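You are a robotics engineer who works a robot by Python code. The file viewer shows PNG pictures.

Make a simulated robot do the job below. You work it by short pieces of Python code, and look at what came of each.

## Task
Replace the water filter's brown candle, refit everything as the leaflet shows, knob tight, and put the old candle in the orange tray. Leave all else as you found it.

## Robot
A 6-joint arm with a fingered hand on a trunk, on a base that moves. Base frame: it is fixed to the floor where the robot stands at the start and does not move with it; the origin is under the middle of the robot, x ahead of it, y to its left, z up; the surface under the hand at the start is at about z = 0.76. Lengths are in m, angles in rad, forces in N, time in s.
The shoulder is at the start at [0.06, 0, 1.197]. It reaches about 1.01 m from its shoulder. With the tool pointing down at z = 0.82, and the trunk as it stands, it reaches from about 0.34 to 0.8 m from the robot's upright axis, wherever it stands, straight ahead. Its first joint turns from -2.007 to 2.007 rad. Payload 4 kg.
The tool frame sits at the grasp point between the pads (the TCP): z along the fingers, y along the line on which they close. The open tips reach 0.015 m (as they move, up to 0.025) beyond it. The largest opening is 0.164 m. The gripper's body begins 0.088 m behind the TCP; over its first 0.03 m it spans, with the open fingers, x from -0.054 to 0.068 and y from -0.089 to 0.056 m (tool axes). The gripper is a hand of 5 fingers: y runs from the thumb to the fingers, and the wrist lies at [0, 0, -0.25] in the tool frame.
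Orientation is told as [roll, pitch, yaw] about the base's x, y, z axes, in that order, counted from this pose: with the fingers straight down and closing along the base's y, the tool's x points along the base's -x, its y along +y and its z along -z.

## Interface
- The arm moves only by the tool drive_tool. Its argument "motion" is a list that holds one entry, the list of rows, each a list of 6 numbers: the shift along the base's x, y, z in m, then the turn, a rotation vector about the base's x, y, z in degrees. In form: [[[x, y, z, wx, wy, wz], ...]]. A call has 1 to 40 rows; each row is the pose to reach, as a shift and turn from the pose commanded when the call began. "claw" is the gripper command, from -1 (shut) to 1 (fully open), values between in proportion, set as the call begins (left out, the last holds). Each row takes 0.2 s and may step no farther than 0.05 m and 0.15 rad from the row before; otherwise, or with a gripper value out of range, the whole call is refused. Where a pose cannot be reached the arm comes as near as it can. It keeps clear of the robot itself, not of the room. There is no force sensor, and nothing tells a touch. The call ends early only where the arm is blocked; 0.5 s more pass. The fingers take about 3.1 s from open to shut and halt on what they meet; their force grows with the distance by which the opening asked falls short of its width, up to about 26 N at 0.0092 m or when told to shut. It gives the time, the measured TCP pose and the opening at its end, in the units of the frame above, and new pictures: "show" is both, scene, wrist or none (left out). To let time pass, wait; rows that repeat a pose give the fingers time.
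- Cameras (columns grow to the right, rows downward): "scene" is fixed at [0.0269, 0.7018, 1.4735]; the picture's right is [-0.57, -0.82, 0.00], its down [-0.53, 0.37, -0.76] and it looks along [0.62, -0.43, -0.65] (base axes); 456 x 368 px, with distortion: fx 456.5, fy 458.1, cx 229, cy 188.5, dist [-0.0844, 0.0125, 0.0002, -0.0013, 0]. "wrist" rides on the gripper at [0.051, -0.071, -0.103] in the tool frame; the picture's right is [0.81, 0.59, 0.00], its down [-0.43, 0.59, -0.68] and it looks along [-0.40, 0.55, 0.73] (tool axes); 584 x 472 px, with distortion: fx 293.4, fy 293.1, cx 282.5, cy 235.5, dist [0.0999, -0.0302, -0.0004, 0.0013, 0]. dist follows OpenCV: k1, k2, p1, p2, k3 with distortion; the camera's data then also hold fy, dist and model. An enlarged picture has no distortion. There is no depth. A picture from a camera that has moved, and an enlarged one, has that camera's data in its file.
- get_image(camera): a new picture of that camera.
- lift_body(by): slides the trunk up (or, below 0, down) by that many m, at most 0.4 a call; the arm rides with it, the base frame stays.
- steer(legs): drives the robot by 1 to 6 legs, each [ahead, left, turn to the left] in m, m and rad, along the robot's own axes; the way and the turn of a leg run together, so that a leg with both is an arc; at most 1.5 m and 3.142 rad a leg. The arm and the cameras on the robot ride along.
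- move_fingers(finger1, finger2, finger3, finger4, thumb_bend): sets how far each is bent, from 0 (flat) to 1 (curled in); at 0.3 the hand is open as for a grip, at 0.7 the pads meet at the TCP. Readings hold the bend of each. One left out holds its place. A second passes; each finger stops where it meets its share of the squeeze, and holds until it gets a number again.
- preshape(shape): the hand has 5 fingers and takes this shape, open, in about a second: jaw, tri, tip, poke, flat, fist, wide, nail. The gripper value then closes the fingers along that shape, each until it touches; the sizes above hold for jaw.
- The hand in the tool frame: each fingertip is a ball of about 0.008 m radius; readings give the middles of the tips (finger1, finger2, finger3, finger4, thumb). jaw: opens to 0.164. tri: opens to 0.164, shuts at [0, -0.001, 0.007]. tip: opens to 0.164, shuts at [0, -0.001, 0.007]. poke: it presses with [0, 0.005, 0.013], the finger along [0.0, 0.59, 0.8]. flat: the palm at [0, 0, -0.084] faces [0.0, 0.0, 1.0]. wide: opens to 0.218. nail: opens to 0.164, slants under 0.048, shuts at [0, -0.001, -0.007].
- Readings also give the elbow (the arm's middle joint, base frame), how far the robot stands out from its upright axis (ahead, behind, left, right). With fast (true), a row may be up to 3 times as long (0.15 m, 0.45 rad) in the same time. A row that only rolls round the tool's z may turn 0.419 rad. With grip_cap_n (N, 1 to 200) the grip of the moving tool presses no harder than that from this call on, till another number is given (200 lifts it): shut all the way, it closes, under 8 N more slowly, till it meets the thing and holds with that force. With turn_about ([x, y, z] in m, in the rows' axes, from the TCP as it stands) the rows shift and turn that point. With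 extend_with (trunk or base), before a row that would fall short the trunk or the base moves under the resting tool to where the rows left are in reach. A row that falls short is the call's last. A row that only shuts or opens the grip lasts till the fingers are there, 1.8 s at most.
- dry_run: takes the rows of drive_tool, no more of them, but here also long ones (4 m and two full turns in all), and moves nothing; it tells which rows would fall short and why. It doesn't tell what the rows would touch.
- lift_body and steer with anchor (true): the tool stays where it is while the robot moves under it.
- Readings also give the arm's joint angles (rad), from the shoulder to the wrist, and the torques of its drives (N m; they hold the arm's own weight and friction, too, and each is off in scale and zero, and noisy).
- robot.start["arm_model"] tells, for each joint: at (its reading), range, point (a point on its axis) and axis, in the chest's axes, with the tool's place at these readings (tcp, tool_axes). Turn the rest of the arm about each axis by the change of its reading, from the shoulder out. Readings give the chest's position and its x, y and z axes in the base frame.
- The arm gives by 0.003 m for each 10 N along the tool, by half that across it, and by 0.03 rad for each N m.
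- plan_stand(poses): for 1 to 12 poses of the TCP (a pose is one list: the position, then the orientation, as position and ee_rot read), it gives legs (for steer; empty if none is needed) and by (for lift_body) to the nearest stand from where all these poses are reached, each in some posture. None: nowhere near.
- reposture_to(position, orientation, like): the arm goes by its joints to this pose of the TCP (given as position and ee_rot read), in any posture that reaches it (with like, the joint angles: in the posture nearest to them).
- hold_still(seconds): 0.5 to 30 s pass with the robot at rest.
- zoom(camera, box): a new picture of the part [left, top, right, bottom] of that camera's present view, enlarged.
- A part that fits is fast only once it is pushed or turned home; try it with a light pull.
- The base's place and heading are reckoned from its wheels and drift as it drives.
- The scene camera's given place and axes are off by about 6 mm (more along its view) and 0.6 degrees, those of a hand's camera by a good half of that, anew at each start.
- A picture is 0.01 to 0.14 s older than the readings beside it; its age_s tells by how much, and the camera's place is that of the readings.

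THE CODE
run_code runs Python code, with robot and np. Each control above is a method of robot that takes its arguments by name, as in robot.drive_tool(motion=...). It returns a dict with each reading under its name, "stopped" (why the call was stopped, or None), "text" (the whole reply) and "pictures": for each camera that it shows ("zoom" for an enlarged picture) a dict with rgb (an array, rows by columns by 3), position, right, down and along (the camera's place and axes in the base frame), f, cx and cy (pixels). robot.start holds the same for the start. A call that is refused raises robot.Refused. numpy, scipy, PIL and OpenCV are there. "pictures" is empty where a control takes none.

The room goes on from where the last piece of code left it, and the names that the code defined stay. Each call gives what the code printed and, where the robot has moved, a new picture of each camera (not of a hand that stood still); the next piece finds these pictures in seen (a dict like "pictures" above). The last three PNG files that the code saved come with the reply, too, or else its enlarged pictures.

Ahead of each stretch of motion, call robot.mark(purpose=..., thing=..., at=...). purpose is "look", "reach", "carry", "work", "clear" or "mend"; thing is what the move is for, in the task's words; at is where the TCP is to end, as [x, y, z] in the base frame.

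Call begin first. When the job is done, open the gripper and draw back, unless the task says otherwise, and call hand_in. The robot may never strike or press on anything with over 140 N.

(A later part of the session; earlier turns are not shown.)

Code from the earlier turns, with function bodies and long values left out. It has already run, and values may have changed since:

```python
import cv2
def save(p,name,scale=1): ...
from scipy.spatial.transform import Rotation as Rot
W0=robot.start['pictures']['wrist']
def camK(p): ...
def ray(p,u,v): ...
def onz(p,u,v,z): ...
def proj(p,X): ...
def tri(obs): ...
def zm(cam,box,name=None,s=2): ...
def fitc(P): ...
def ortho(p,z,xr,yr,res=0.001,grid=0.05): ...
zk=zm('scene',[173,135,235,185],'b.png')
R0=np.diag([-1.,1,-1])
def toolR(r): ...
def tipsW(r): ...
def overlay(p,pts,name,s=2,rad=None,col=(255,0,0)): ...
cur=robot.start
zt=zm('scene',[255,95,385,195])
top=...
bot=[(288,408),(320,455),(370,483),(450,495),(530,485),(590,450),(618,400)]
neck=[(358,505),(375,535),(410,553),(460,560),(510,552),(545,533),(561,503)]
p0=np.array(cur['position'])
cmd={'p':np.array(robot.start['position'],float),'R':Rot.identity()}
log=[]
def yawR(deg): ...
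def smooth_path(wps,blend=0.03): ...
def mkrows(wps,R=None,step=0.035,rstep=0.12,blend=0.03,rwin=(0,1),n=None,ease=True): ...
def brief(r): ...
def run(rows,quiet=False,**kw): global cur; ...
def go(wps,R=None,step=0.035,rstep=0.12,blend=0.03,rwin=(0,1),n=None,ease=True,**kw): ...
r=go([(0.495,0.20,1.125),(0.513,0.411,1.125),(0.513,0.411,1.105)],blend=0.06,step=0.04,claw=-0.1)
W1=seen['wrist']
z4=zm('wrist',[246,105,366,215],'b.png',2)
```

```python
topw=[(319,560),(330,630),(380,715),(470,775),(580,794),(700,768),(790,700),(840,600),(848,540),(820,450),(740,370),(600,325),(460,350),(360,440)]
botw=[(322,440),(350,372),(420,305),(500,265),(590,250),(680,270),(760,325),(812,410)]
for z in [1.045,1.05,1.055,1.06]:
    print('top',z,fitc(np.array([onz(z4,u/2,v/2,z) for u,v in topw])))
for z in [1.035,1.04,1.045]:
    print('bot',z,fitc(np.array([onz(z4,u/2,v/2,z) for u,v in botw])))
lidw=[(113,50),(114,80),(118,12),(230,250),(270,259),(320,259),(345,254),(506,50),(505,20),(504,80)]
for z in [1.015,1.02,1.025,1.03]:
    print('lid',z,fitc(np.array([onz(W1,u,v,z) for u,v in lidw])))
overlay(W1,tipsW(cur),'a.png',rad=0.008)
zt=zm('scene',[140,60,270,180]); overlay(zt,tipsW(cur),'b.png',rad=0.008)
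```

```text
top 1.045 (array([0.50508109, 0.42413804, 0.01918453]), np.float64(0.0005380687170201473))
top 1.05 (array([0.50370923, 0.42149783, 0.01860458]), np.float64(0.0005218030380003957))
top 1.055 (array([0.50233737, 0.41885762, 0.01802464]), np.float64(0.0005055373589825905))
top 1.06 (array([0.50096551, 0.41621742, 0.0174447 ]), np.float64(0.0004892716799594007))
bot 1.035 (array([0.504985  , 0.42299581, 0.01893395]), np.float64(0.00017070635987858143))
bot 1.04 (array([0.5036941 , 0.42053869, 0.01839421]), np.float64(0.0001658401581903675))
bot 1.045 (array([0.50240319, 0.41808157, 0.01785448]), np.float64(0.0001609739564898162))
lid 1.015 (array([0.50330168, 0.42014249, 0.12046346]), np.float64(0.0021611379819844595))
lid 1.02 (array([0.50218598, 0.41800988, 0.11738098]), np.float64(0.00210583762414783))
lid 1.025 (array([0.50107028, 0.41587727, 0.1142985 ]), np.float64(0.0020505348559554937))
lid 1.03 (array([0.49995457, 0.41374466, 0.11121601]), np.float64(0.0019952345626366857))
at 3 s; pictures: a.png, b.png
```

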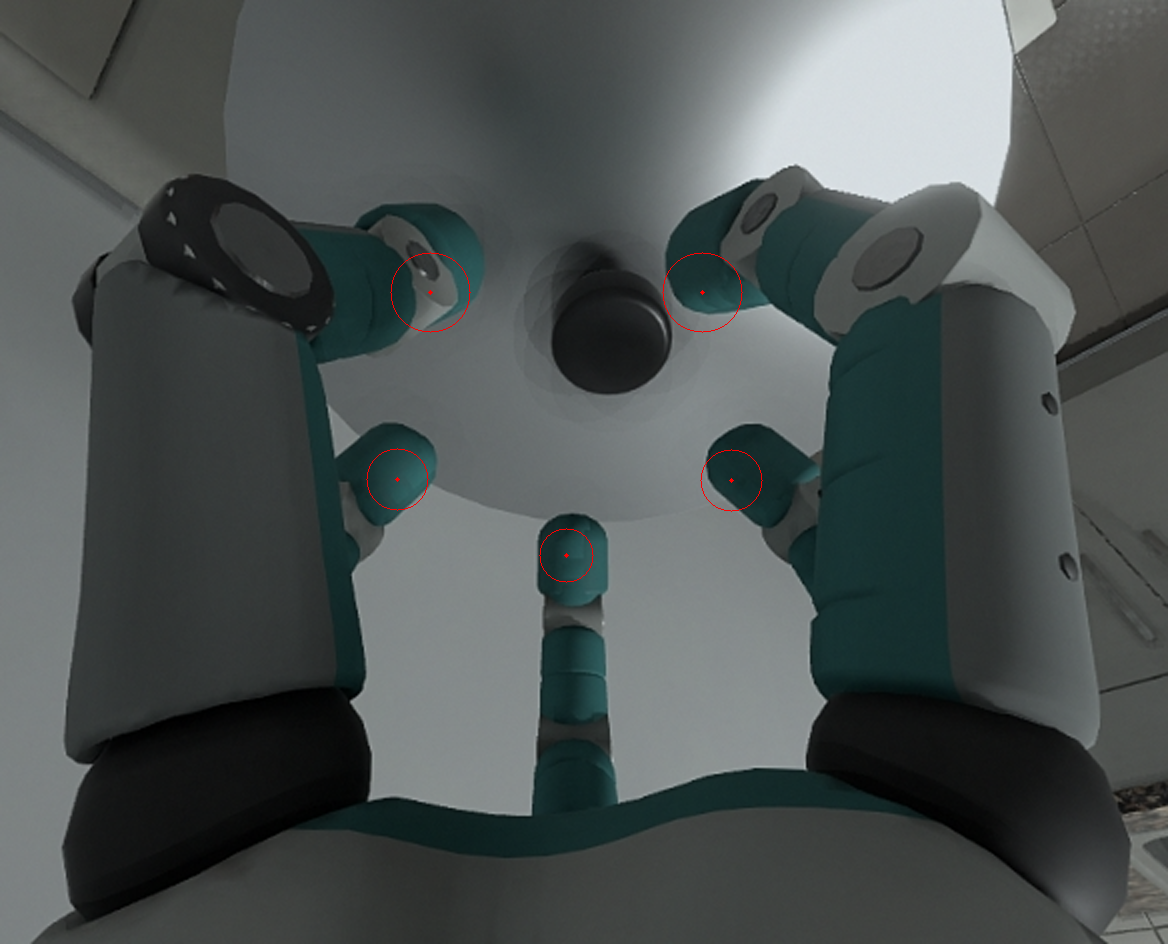

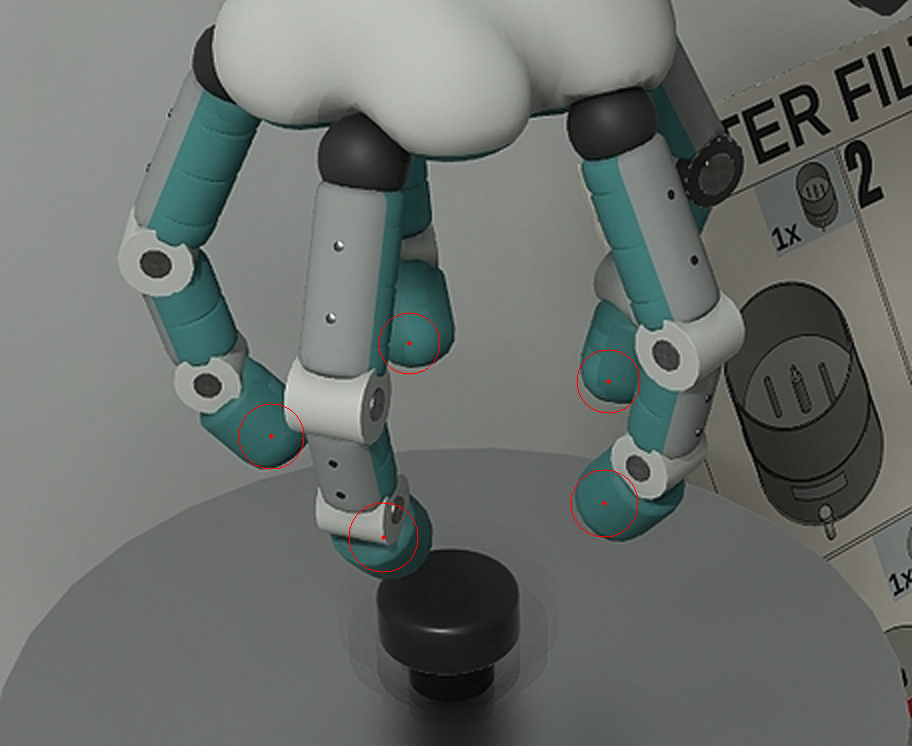

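```python
hist=[]
def rec(r,tag=''):
    hist.append(dict(tag=tag,cp=cmd['p'].copy(),cR=cmd['R'],r=r))
rec(robot.start,'start'); hist[0]['cp']=np.array(robot.start['position']); rec(cur,'overlid')
r=go([(0.504,0.416,1.056)],step=0.02,show='both'); rec(r,'atlid')
W2=r['pictures']['wrist']
z4b=zm('wrist',[200,150,380,330],'a.png',2)
zt=zm('scene',[150,100,260,190]); overlay(zt,tipsW(cur),'b.png',rad=0.008)
print(W2['position']-toolR(r)@np.array([0.051,-0.071,-0.103]))
```

```text
t 4.6 pos [0.5023, 0.4148, 1.0582] rot [-0.002, 0.001, 0.0] w 0.0727 stop None
  cmd [0.504 0.416 1.056] [0. 0. 0.] bend [0.52, 0.52, 0.52, 0.52, 0.52] 
  q [-0.75, 0.592, 0.0, 1.473, 0.0, 1.077, -0.82] 
  tq [1.82, -20.22, 1.8, -8.68, -0.06, -0.33, -0.17]
[0.50079683 0.41449386 1.05790726]
at 5 s; pictures: scene, wrist, a.png, b.png
```

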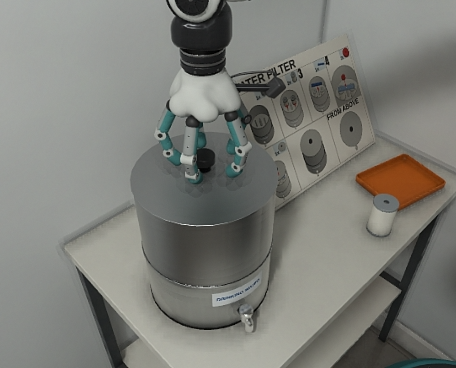

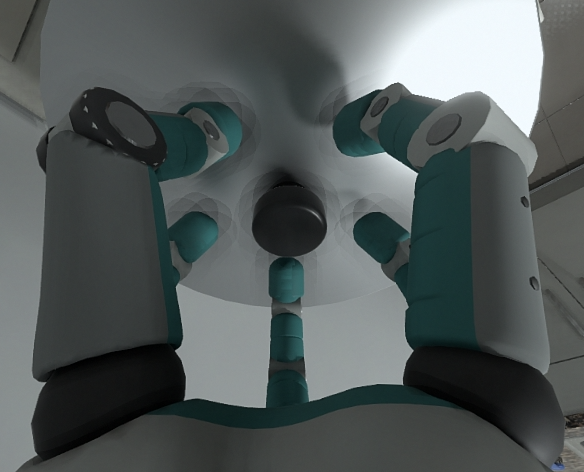

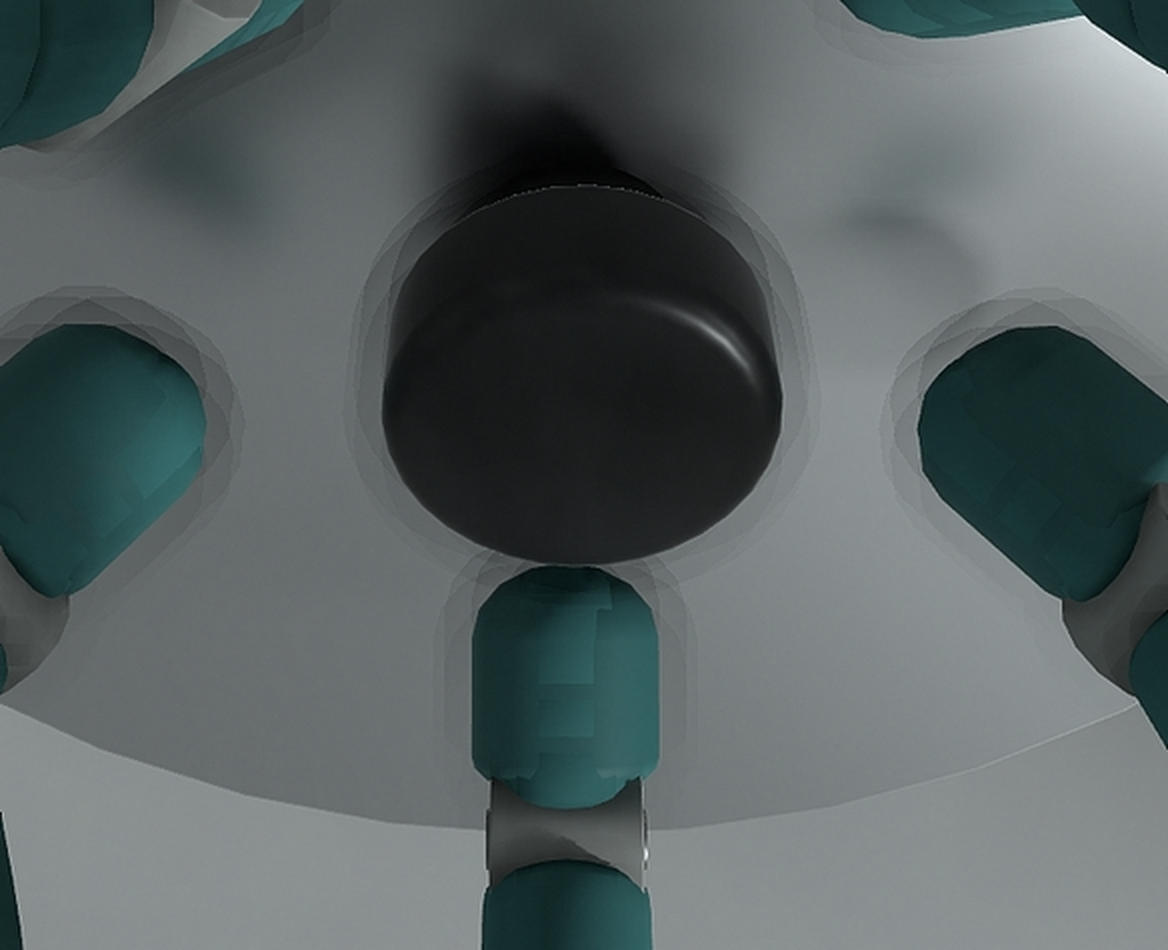

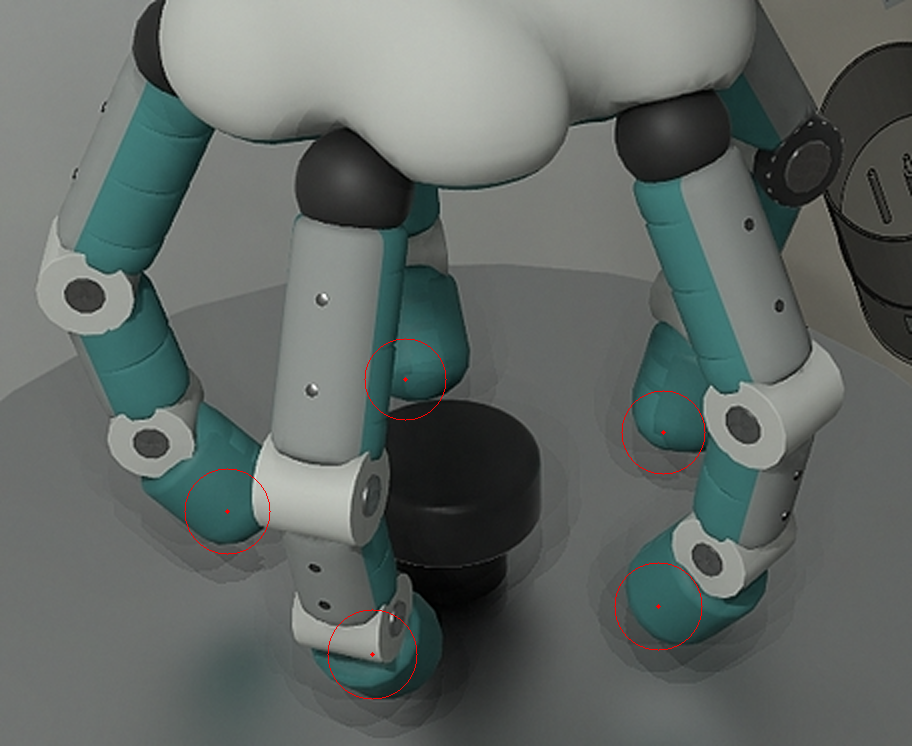

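```python
CAMT=np.array([0.051,-0.071,-0.103])
def toolcam():
    # camera axes in tool frame from start data
    Rw=np.array([W0['right'],W0['down'],W0['along']]); return Rw@toolR(robot.start)
RCT=toolcam(); print(RCT)
def atcmd(p,cp,cR):
    q=dict(p); Rt=cR.as_matrix()@R0
    q['position']=cp+Rt@CAMT; A=RCT@Rt.T; q['right'],q['down'],q['along']=A; return q
A=atcmd(z4,hist[1]['cp'],hist[1]['cR']); B=atcmd(z4b,hist[2]['cp'],hist[2]['cR'])
botb=[(392,330),(410,275),(455,225),(520,192),(585,184),(650,195),(710,228),(755,280)]
topb=[(383,410),(395,470),(440,522),(510,555),(580,565),(660,552),(730,515),(772,460),(782,410)]
for z in [1.035,1.04,1.045,1.05]:
    print('bot',z,fitc(np.array([onz(A,u/2,v/2,z) for u,v in botw]))[0],fitc(np.array([onz(B,u/2,v/2,z) for u,v in botb]))[0])
for z in [1.05,1.055,1.06]:
    print('top',z,fitc(np.array([onz(A,u/2,v/2,z) for u,v in topw[:9]]))[0],fitc(np.array([onz(B,u/2,v/2,z) for u,v in topb]))[0])
```

```text
[[ 8.09000095e-01  5.87700000e-01  3.09000115e-04]
 [-4.33124483e-01  5.96500000e-01 -6.75733462e-01]
 [-3.97337302e-01  5.46600000e-01  7.37103031e-01]]
bot 1.035 [0.50654374 0.42489739 0.01866821] [0.50835148 0.42690805 0.0187916 ]
bot 1.04 [0.50525635 0.42244371 0.01812867] [0.50611957 0.4236053  0.01803387]
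bot 1.045 [0.50396896 0.41999003 0.01758912] [0.50388765 0.42030256 0.01727614]
bot 1.05 [0.50268157 0.41753635 0.01704958] [0.50165574 0.41699981 0.01651842]
top 1.05 [0.50522319 0.42353038 0.01822109] [0.50724249 0.4254599  0.01860785]
top 1.055 [0.50385537 0.42088702 0.01764448] [0.5047543  0.42176908 0.01775428]
top 1.06 [0.50248755 0.41824365 0.01706786] [0.50226611 0.41807826 0.01690071]
at 5 s; pictures: none, as the robot has not moved
```

```python
rows=[[0.0005,0.002,-0.0005,0,0,0],[0.001,0.004,-0.001,0,0,0]]+[[0.001,0.004,-0.001,0,0,0]]*3
r=run(rows,claw=-1,show='both'); rec(r,'lidgrip'); print(r['fingertips'])
z=zm('wrist',[200,150,380,330],'a.png',2)
zt=zm('scene',[150,100,260,190],'b.png')
```

```text
t 6.0 pos [0.5035, 0.4178, 1.0564] rot [0.0, 0.001, 0.0] w 0.0317 stop None
  cmd [0.505 0.42  1.055] [0. 0. 0.] bend [0.62, 0.61, 0.61, 0.61, 0.63] 
  q [-0.754, 0.606, 0.0, 1.457, 0.0, 1.08, -0.817] 
  tq [1.86, -20.79, 1.75, -8.52, -0.07, -0.24, -0.28]
[[0.021, -0.0066, 0.0079], [0.0157, 0.0208, 0.0071], [-0.0143, 0.0222, 0.0074], [-0.0252, -0.0072, 0.0066], [0.0003, -0.0245, 0.0066]]
at 6 s; pictures: scene, wrist, a.png, b.png
```

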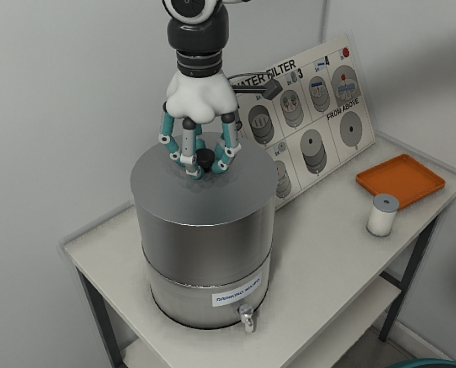

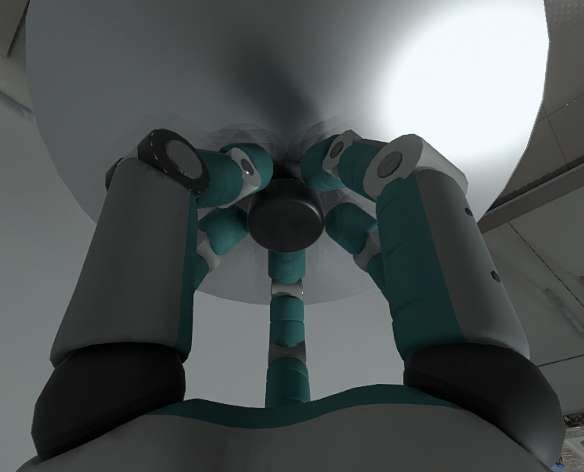

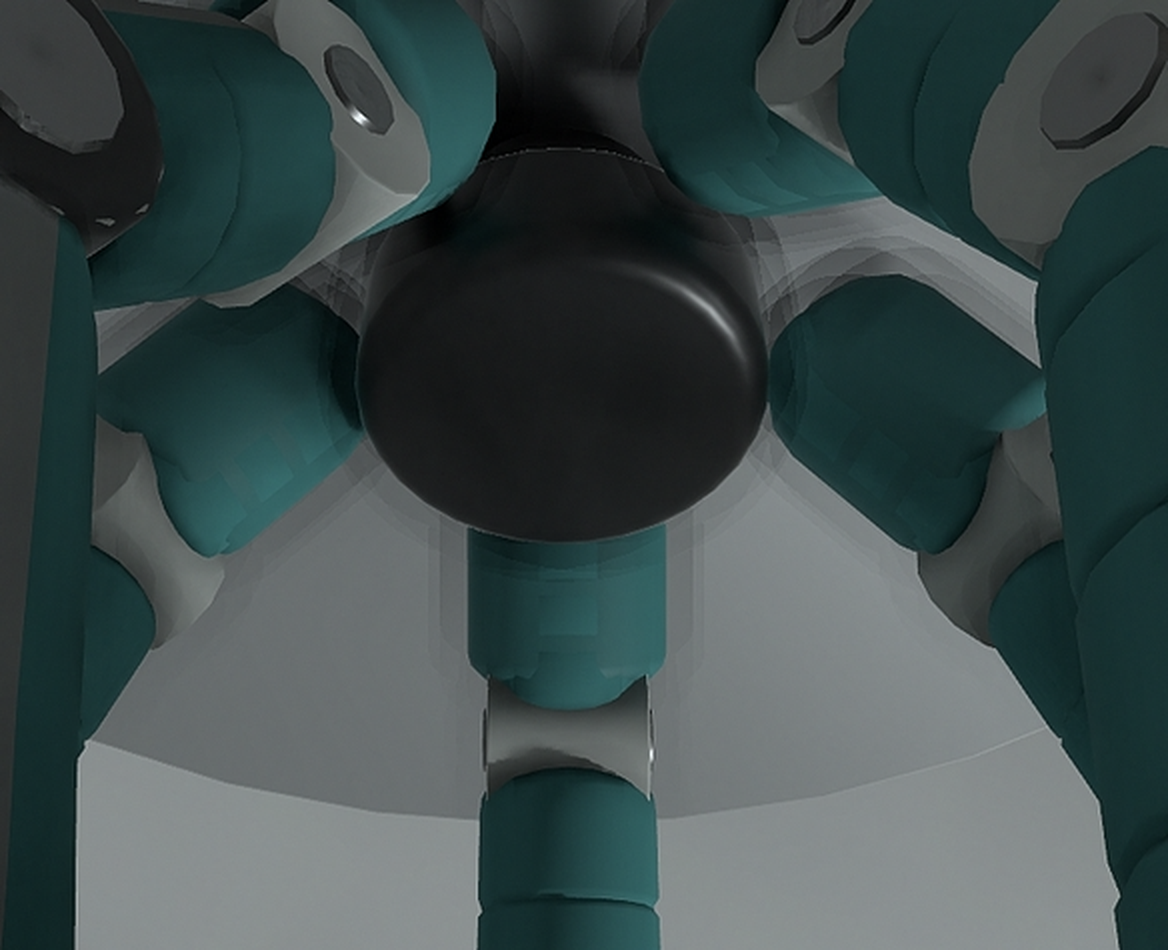

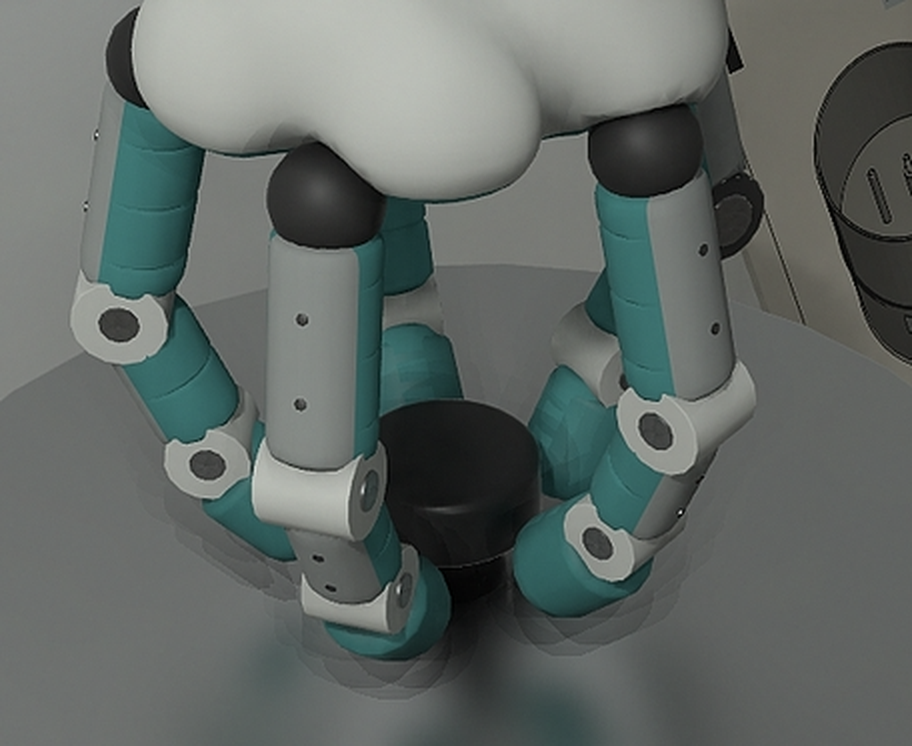

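```python
LID_HOME=cmd['p'].copy()
robot.mark(purpose='carry',thing='lid of the water filter',at=[0.405,0.195,0.80])
r=go([LID_HOME+[0,0,0.06]],step=0.018,show='both'); rec(r,'lidup'); print(r['fingertips'])
zt=zm('scene',[115,80,295,240],'b.png')
print('leaflet corner',onz(W0,248,154,0.76),onz(W0,140,55,0.76))
print(fitc(np.array([onz(W0,u,v,0.762) for u,v in [(297,232),(304,208),(325,183),(355,167),(390,161),(420,165),(443,174)]])))
```

```text
t 7.4 pos [0.5049, 0.4198, 1.1169] rot [0.0, 0.001, 0.0] w 0.0285 stop None
  cmd [0.505 0.42  1.115] [0. 0. 0.] bend [0.64, 0.64, 0.62, 0.62, 0.63] 
  q [-0.754, 0.546, 0.0, 1.391, 0.0, 1.204, -0.817] 
  tq [1.43, -20.51, 1.92, -10.24, -0.07, -0.12, -0.14]
[[0.0195, -0.0055, 0.0066], [0.0132, 0.0184, 0.0062], [-0.0135, 0.0192, 0.0073], [-0.0228, -0.0065, 0.0075], [0.0005, -0.0209, 0.0061]]
leaflet corner [0.56780561 0.210568   0.76      ] [0.58526814 0.07803819 0.76      ]
(array([0.49804147, 0.40772073, 0.11003466]), np.float64(0.0014224899598906104))
at 7 s; pictures: scene, wrist, b.png
```

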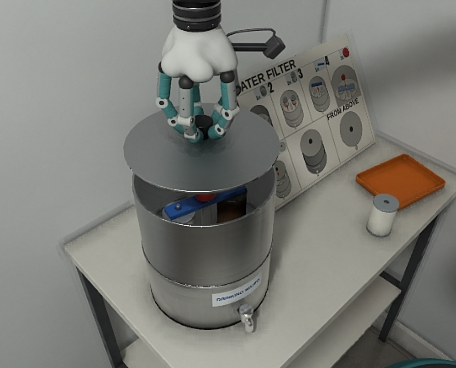

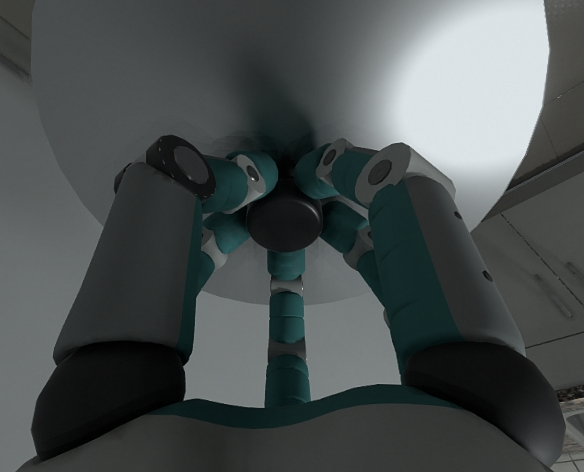

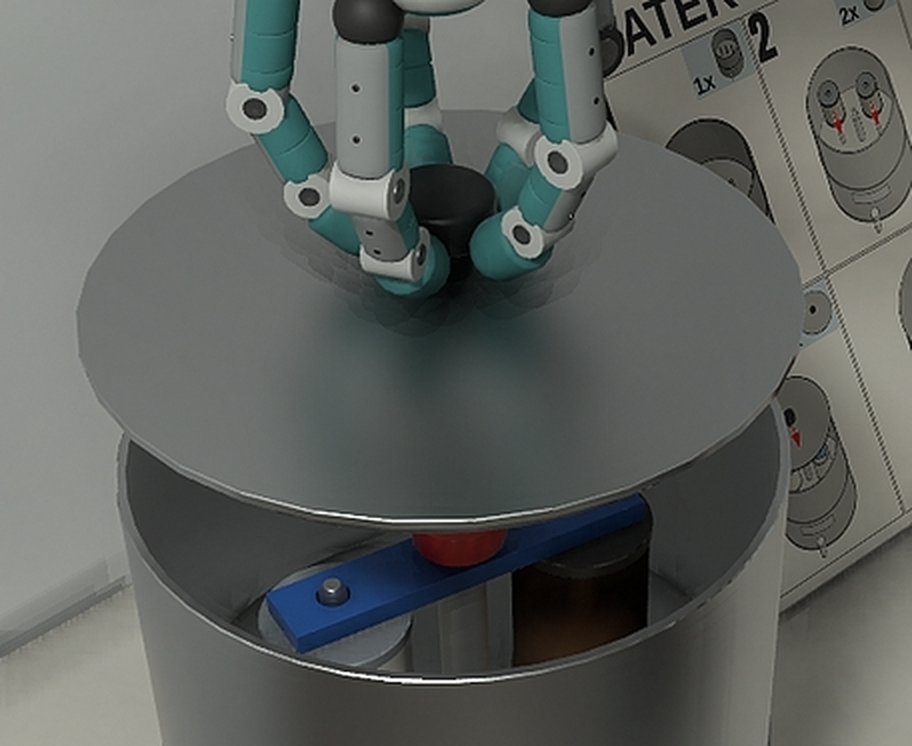

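```python
robot.mark(purpose='carry',thing='lid of the water filter',at=[0.378,0.2,0.802])
r=go([(0.378,0.198,1.115),(0.378,0.2,0.885)],step=0.035,blend=0.04,show='both'); rec(r,'lidover')
zi=zm('scene',[140,160,270,240],'a.png')
zt=zm('scene',[250,160,420,330],'b.png')
```

```text
t 11.1 pos [0.3779, 0.1992, 0.8863] rot [-0.002, 0.003, 0.0] w 0.0286 stop None
  cmd [0.378 0.2   0.885] [0. 0. 0.] bend [0.64, 0.64, 0.62, 0.62, 0.63] 
  q [-0.559, 0.445, 0.0, 2.316, 0.0, 0.384, -1.012] 
  tq [1.17, -14.48, 2.03, -5.66, -0.13, -0.22, -0.06]
at 11 s; pictures: scene, wrist, a.png, b.png
```

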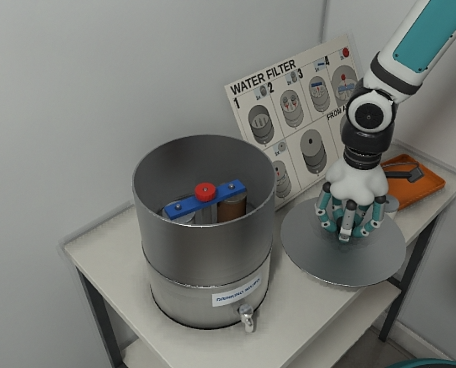

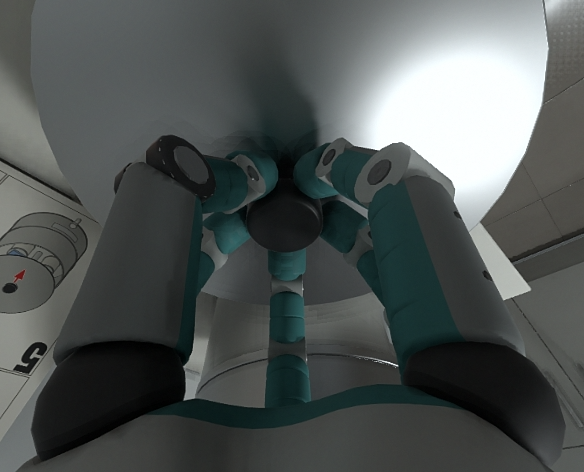

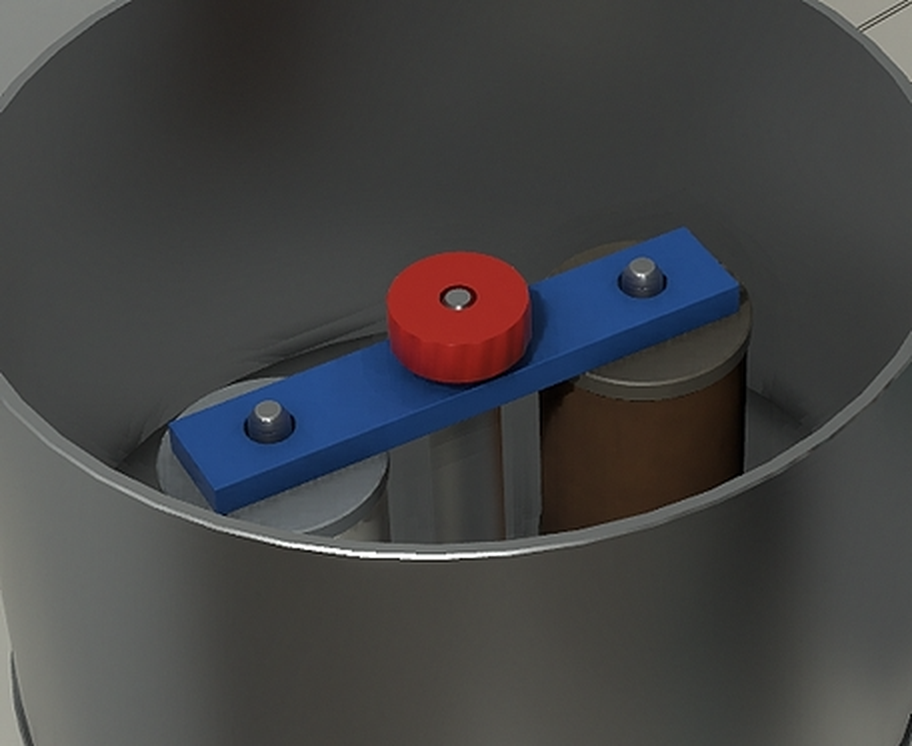

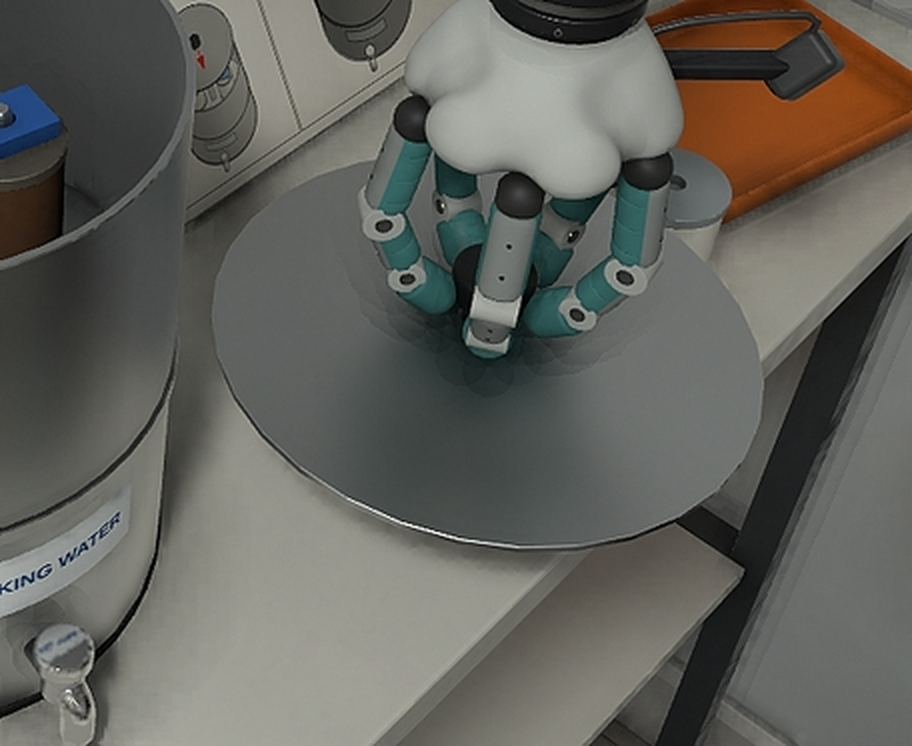

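```python
ZL3=zt
lid3=[(213,310),(220,250),(260,195),(330,165),(720,290),(755,350),(763,400),(745,460),(700,505),(640,535),(560,547),(470,542),(400,523),(320,480),(255,420),(225,365)]
for z in [0.84,0.85,0.855,0.86,0.87]:
    print(z,fitc(np.array([onz(ZL3,u/2,v/2,z) for u,v in lid3])))
rim=[(0,345),(40,410),(100,465),(200,520),(300,546),(420,558),(560,551),(700,512),(800,460),(870,395),(912,335)]
for z in [1.015,1.02,1.025]:
    print('rim',z,fitc(np.array([onz(zi,u/2,v/2,z) for u,v in rim]+[onz(zi,u/2,v/2,z) for u,v in [(0,95),(95,0),(825,0),(912,100)]])))
ZI0=zi
for z in [0.97,0.98,0.99]:
    a=onz(zi,268/2,409/2,z);b=onz(zi,642/2,266/2,z);c=onz(zi,457/2,298/2,z+0.012); print(z,a,b,c,(a+b)/2,np.linalg.norm(a-b),np.degrees(np.arctan2(*(a-b)[1::-1])))
```

```text
0.84 (array([0.39632835, 0.1810701 , 0.11945279]), np.float64(0.004399811509694429))
0.85 (array([0.3904968 , 0.18928999, 0.11756718]), np.float64(0.004330359080354063))
0.855 (array([0.38758103, 0.19339993, 0.11662438]), np.float64(0.0042956328658678294))
0.86 (array([0.38466526, 0.19750988, 0.11568158]), np.float64(0.00426090665181586))
0.87 (array([0.37883371, 0.20572976, 0.11379598]), np.float64(0.004191454220676058))
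rim 1.015 (array([0.51679322, 0.40873212, 0.11521034]), np.float64(0.005379209824221354))
rim 1.02 (array([0.51145087, 0.41192806, 0.11395396]), np.float64(0.005320548866776034))
rim 1.025 (array([0.50610852, 0.415124  , 0.11269757]), np.float64(0.005261887908479548))
0.97 [0.52203015 0.45879581 0.97      ] [0.5146643  0.35788389 0.97      ] [0.51834703 0.40864616 0.982     ] [0.51834723 0.40833985 0.97      ] 0.10118039429741815 85.82521841927557
0.98 [0.51219639 0.46362211 0.98      ] [0.50497683 0.3647144  0.98      ] [0.50834811 0.41461063 0.992     ] [0.50858661 0.41416826 0.98      ] 0.09917085319915765 85.82521841927553
0.99 [0.50236262 0.46844841 0.99      ] [0.49528935 0.37154491 0.99      ] [0.49834918 0.4205751  1.002     ] [0.49882599 0.41999666 0.99      ] 0.09716131210089712 85.82521841927559
at 11 s; pictures: none, as the robot has not moved
```

```python
def circ(c,r,n=72):
    a=np.linspace(0,2*np.pi,n,endpoint=False); return np.c_[c[0]+r*np.cos(a),c[1]+r*np.sin(a),np.full(n,c[2])]
def draw(p,sets,name,s=2,pix=[]):
    im=cv2.resize(p['rgb'],None,fx=s,fy=s,interpolation=cv2.INTER_CUBIC)
    cols=[(255,0,0),(0,255,0),(255,255,0),(0,255,255),(255,0,255)]
    for i,P in enumerate(sets):
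        for u,v in (proj(p,P)+0.5)*s-0.5:
            if abs(u)<1e4 and abs(v)<1e4: cv2.circle(im,(int(round(u)),int(round(v))),1,cols[i%5],-1)
    for u,v in pix: cv2.drawMarker(im,(int(u),int(v)),(255,255,255),0,8)
    save(im,name)
draw(ZL3,[circ((0.38758,0.1934,0.855),0.1166)],'a.png',pix=lid3)
zr=zm('scene',[120,120,290,240])
draw(zr,[circ((0.51145,0.4119,1.02),0.114)],'b.png')
print({k:v for k,v in ZL3.items() if k!='rgb'})
```

```text
{'position': array([0.0269, 0.7018, 1.4735]), 'right': array([-0.5704, -0.8213,  0.    ]), 'down': array([-0.5347,  0.3713, -0.7591]), 'along': array([ 0.6235, -0.433 , -0.651 ]), 'f': 981.1, 'cx': -5.2, 'cy': 62.0, 'age_s': 0.07}
at 11 s; pictures: a.png, b.png
```

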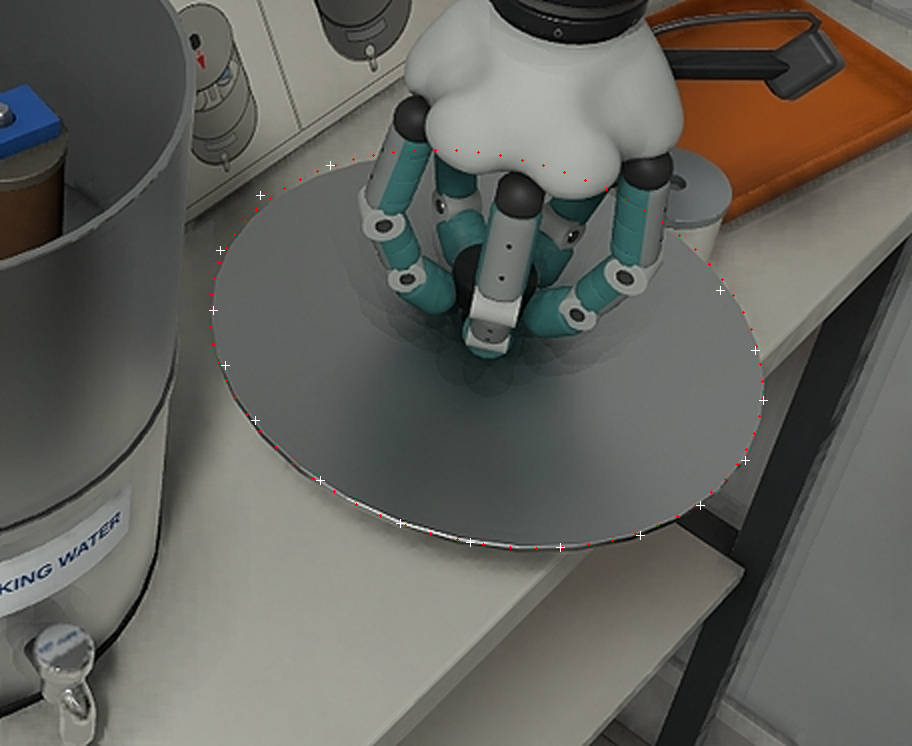

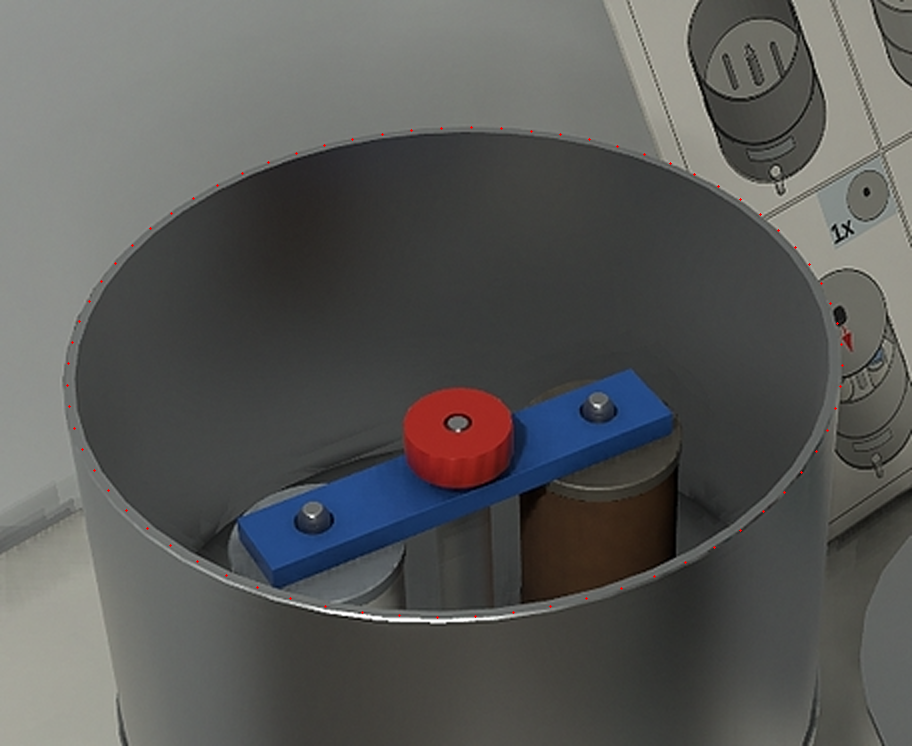

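```python
r=go([(0.378,0.2,0.806)],step=0.02,show='both'); rec(r,'lidlow'); print(r['fingertips'])
zt=zm('scene',[250,180,420,320],'b.png')
Wl0=r['pictures']['wrist']
```

```text
t 12.4 pos [0.3785, 0.2006, 0.8083] rot [0.0, 0.001, 0.0] w 0.0286 stop None
  cmd [0.378 0.2   0.806] [0. 0. 0.] bend [0.64, 0.64, 0.62, 0.63, 0.63] 
  q [-0.559, 0.679, 0.0, 2.253, 0.0, 0.211, -1.012] 
  tq [1.98, -17.04, 1.53, -4.11, 0.09, -0.24, -0.29]
[[0.0197, -0.0063, 0.0066], [0.0132, 0.0184, 0.0062], [-0.0133, 0.0193, 0.0057], [-0.0229, -0.0077, 0.0059], [0.0005, -0.0209, 0.0061]]
at 12 s; pictures: scene, wrist, b.png
```

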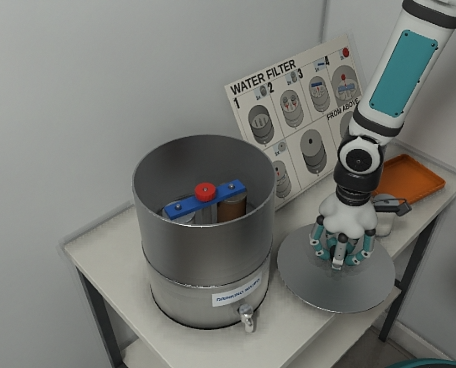

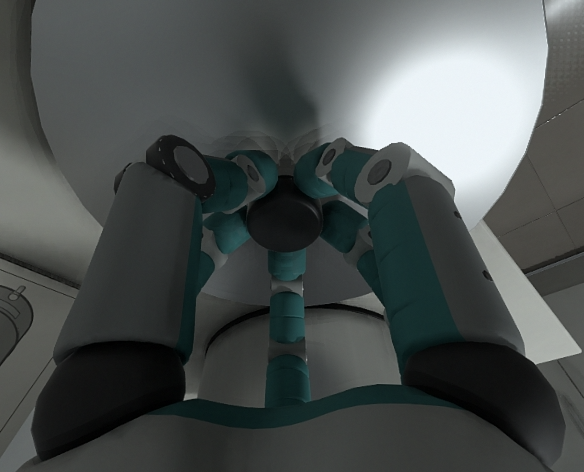

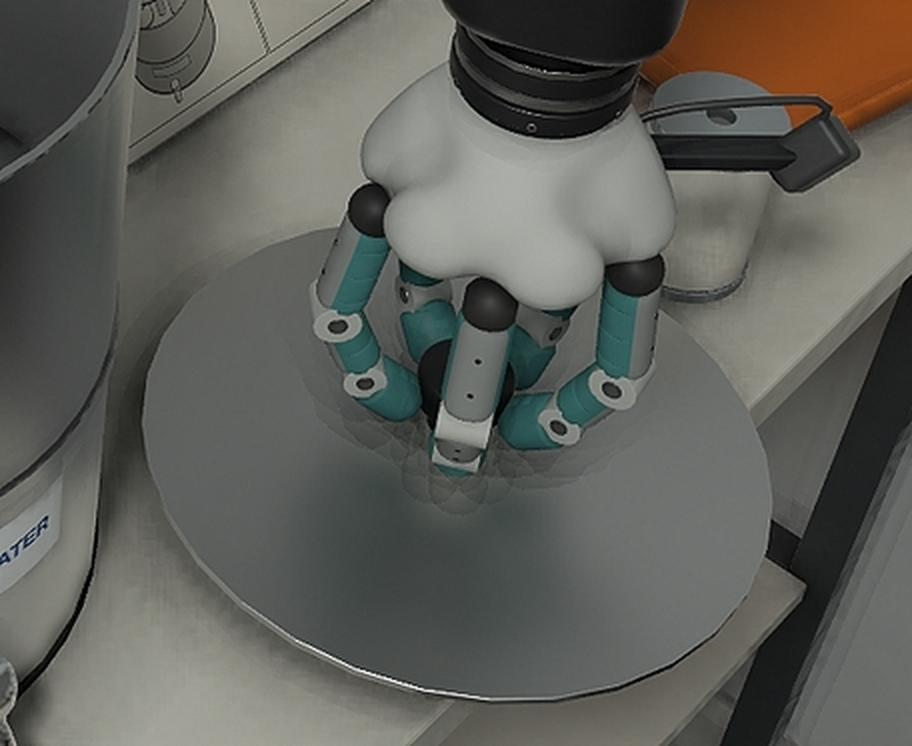

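```python
def gray(p): return cv2.cvtColor(p['rgb'],cv2.COLOR_RGB2GRAY).astype(np.float32)
def shift(p,q,box,m=12):
    l,t,rr,b=box; T=gray(p)[t:b,l:rr]; I=gray(q)[t-m:b+m,l-m:rr+m]
    C=cv2.matchTemplate(I,T,cv2.TM_CCOEFF_NORMED); i,j=np.unravel_index(C.argmax(),C.shape)
    def sp(a,b,c): 
        d=a-2*b+c; return 0 if d==0 else 0.5*(a-c)/d
    di=sp(*C[i-1:i+2,j]) if 0<i<C.shape[0]-1 else 0; dj=sp(*C[i,j-1:j+2]) if 0<j<C.shape[1]-1 else 0
    return np.round([j+dj-m,i+di-m,C.max()],2)
for zt_ in [0.801,0.797,0.793,0.789]:
    r=go([(0.378,0.2,zt_)],n=1,show='wrist',quiet=True)
    s=shift(Wl0,r['pictures']['wrist'],(255,200,318,256))
    print(zt_,r['position'],r['joint torques'],r['bend'],s)
    if abs(s[1])>0.7 or r['stopped']: break
zt=zm('scene',[250,180,420,320],'b.png')
```

```text
0.801 [0.3775, 0.1983, 0.8047] [1.18, -16.44, 1.44, -4.41, -0.11, -0.15, -0.13] [0.64, 0.64, 0.62, 0.63, 0.63] [0.11 0.01 0.99]
0.797 [0.3772, 0.199, 0.8043] [2.22, -14.76, 1.88, -2.94, -0.11, -0.45, -0.01] [0.64, 0.64, 0.62, 0.63, 0.63] [0.3  0.27 0.98]
0.793 [0.3771, 0.199, 0.804] [0.84, -9.84, 1.73, -2.27, -0.11, -0.38, -0.11] [0.64, 0.64, 0.62, 0.63, 0.63] [0.38 0.68 0.98]
0.789 [0.3759, 0.1998, 0.8011] [0.42, -5.7, 1.37, -2.53, 0.01, -0.62, -0.14] [0.64, 0.64, 0.63, 0.63, 0.63] [0.13 0.96 0.99]
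at 15 s; pictures: scene, wrist, b.png
```

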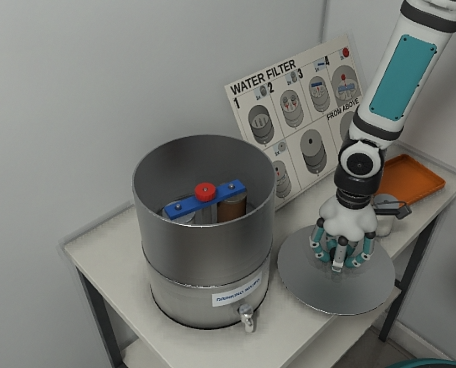

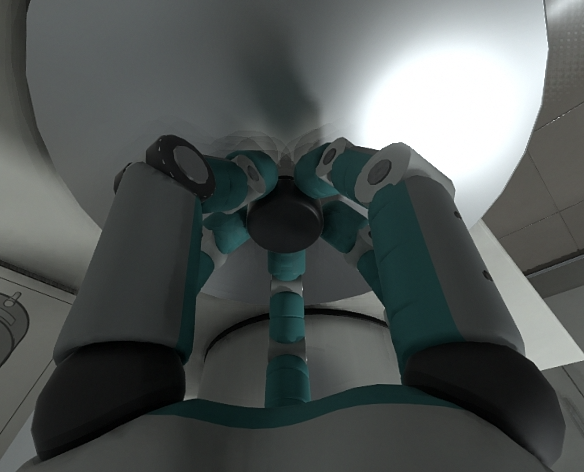

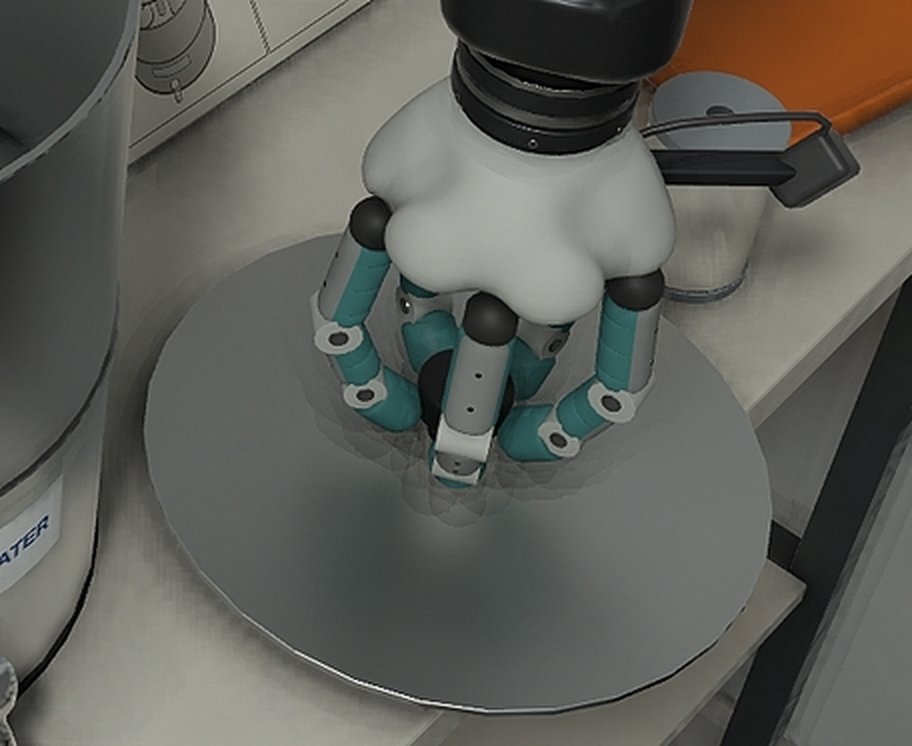

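```python
LID_TABLE=np.array([0.378,0.2,0.801])
def cl(w): return float(np.clip(2*w/0.164-1,-1,1))
robot.mark(purpose='clear',thing='lid of the water filter',at=[0.378,0.2,0.85])
r=run([[0,0,0.007,0,0,0],[0,0,0.012,0,0,0],[0,0,0.012,0,0,0],[0,0,0.013,0,0,0]],claw=cl(0.054))
print(r['fingertips'])
robot.mark(purpose='reach',thing='red knob',at=[0.504,0.419,0.997])
r=go([(0.378,0.2,0.93),(0.40,0.22,1.09),(0.504,0.419,1.09)],R=yawR(-115),step=0.042,rstep=0.145,blend=0.06,rwin=(0.08,1),show='both'); rec(r,'k1')
K1=r['pictures']['wrist']
K1z=zm('wrist',[170,60,410,260],'a.png')
```

```text
t 16.1 pos [0.3752, 0.1982, 0.8036] rot [-0.003, 0.001, 0.002] w 0.0555 stop None
  cmd [0.378 0.2   0.802] [0. 0. 0.] bend [0.57, 0.57, 0.56, 0.56, 0.57] 
  q [-0.56, 0.691, 0.0, 2.253, 0.0, 0.197, -1.012] 
  tq [2.16, -15.45, 1.53, -3.64, -0.03, 0.0, -0.14]
[[0.0327, -0.011, 0.006], [0.0208, 0.0275, 0.0065], [-0.0205, 0.0286, 0.006], [-0.0341, -0.0108, 0.0063], [0.0004, -0.0359, 0.0059]]
t 20.4 pos [0.503, 0.4152, 1.0923] rot [-0.003, -0.004, -2.002] w 0.0551 stop None
  cmd [0.504 0.419 1.09 ] [ 0.     0.    -2.007] bend [0.57, 0.57, 0.57, 0.57, 0.56] 
  q [-0.752, 0.564, 0.0, 1.431, 0.003, 1.148, 1.183] 
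  tq [2.47, -19.41, 2.24, -8.94, -0.02, -0.3, -0.18]
at 20 s; pictures: scene, wrist, a.png
```

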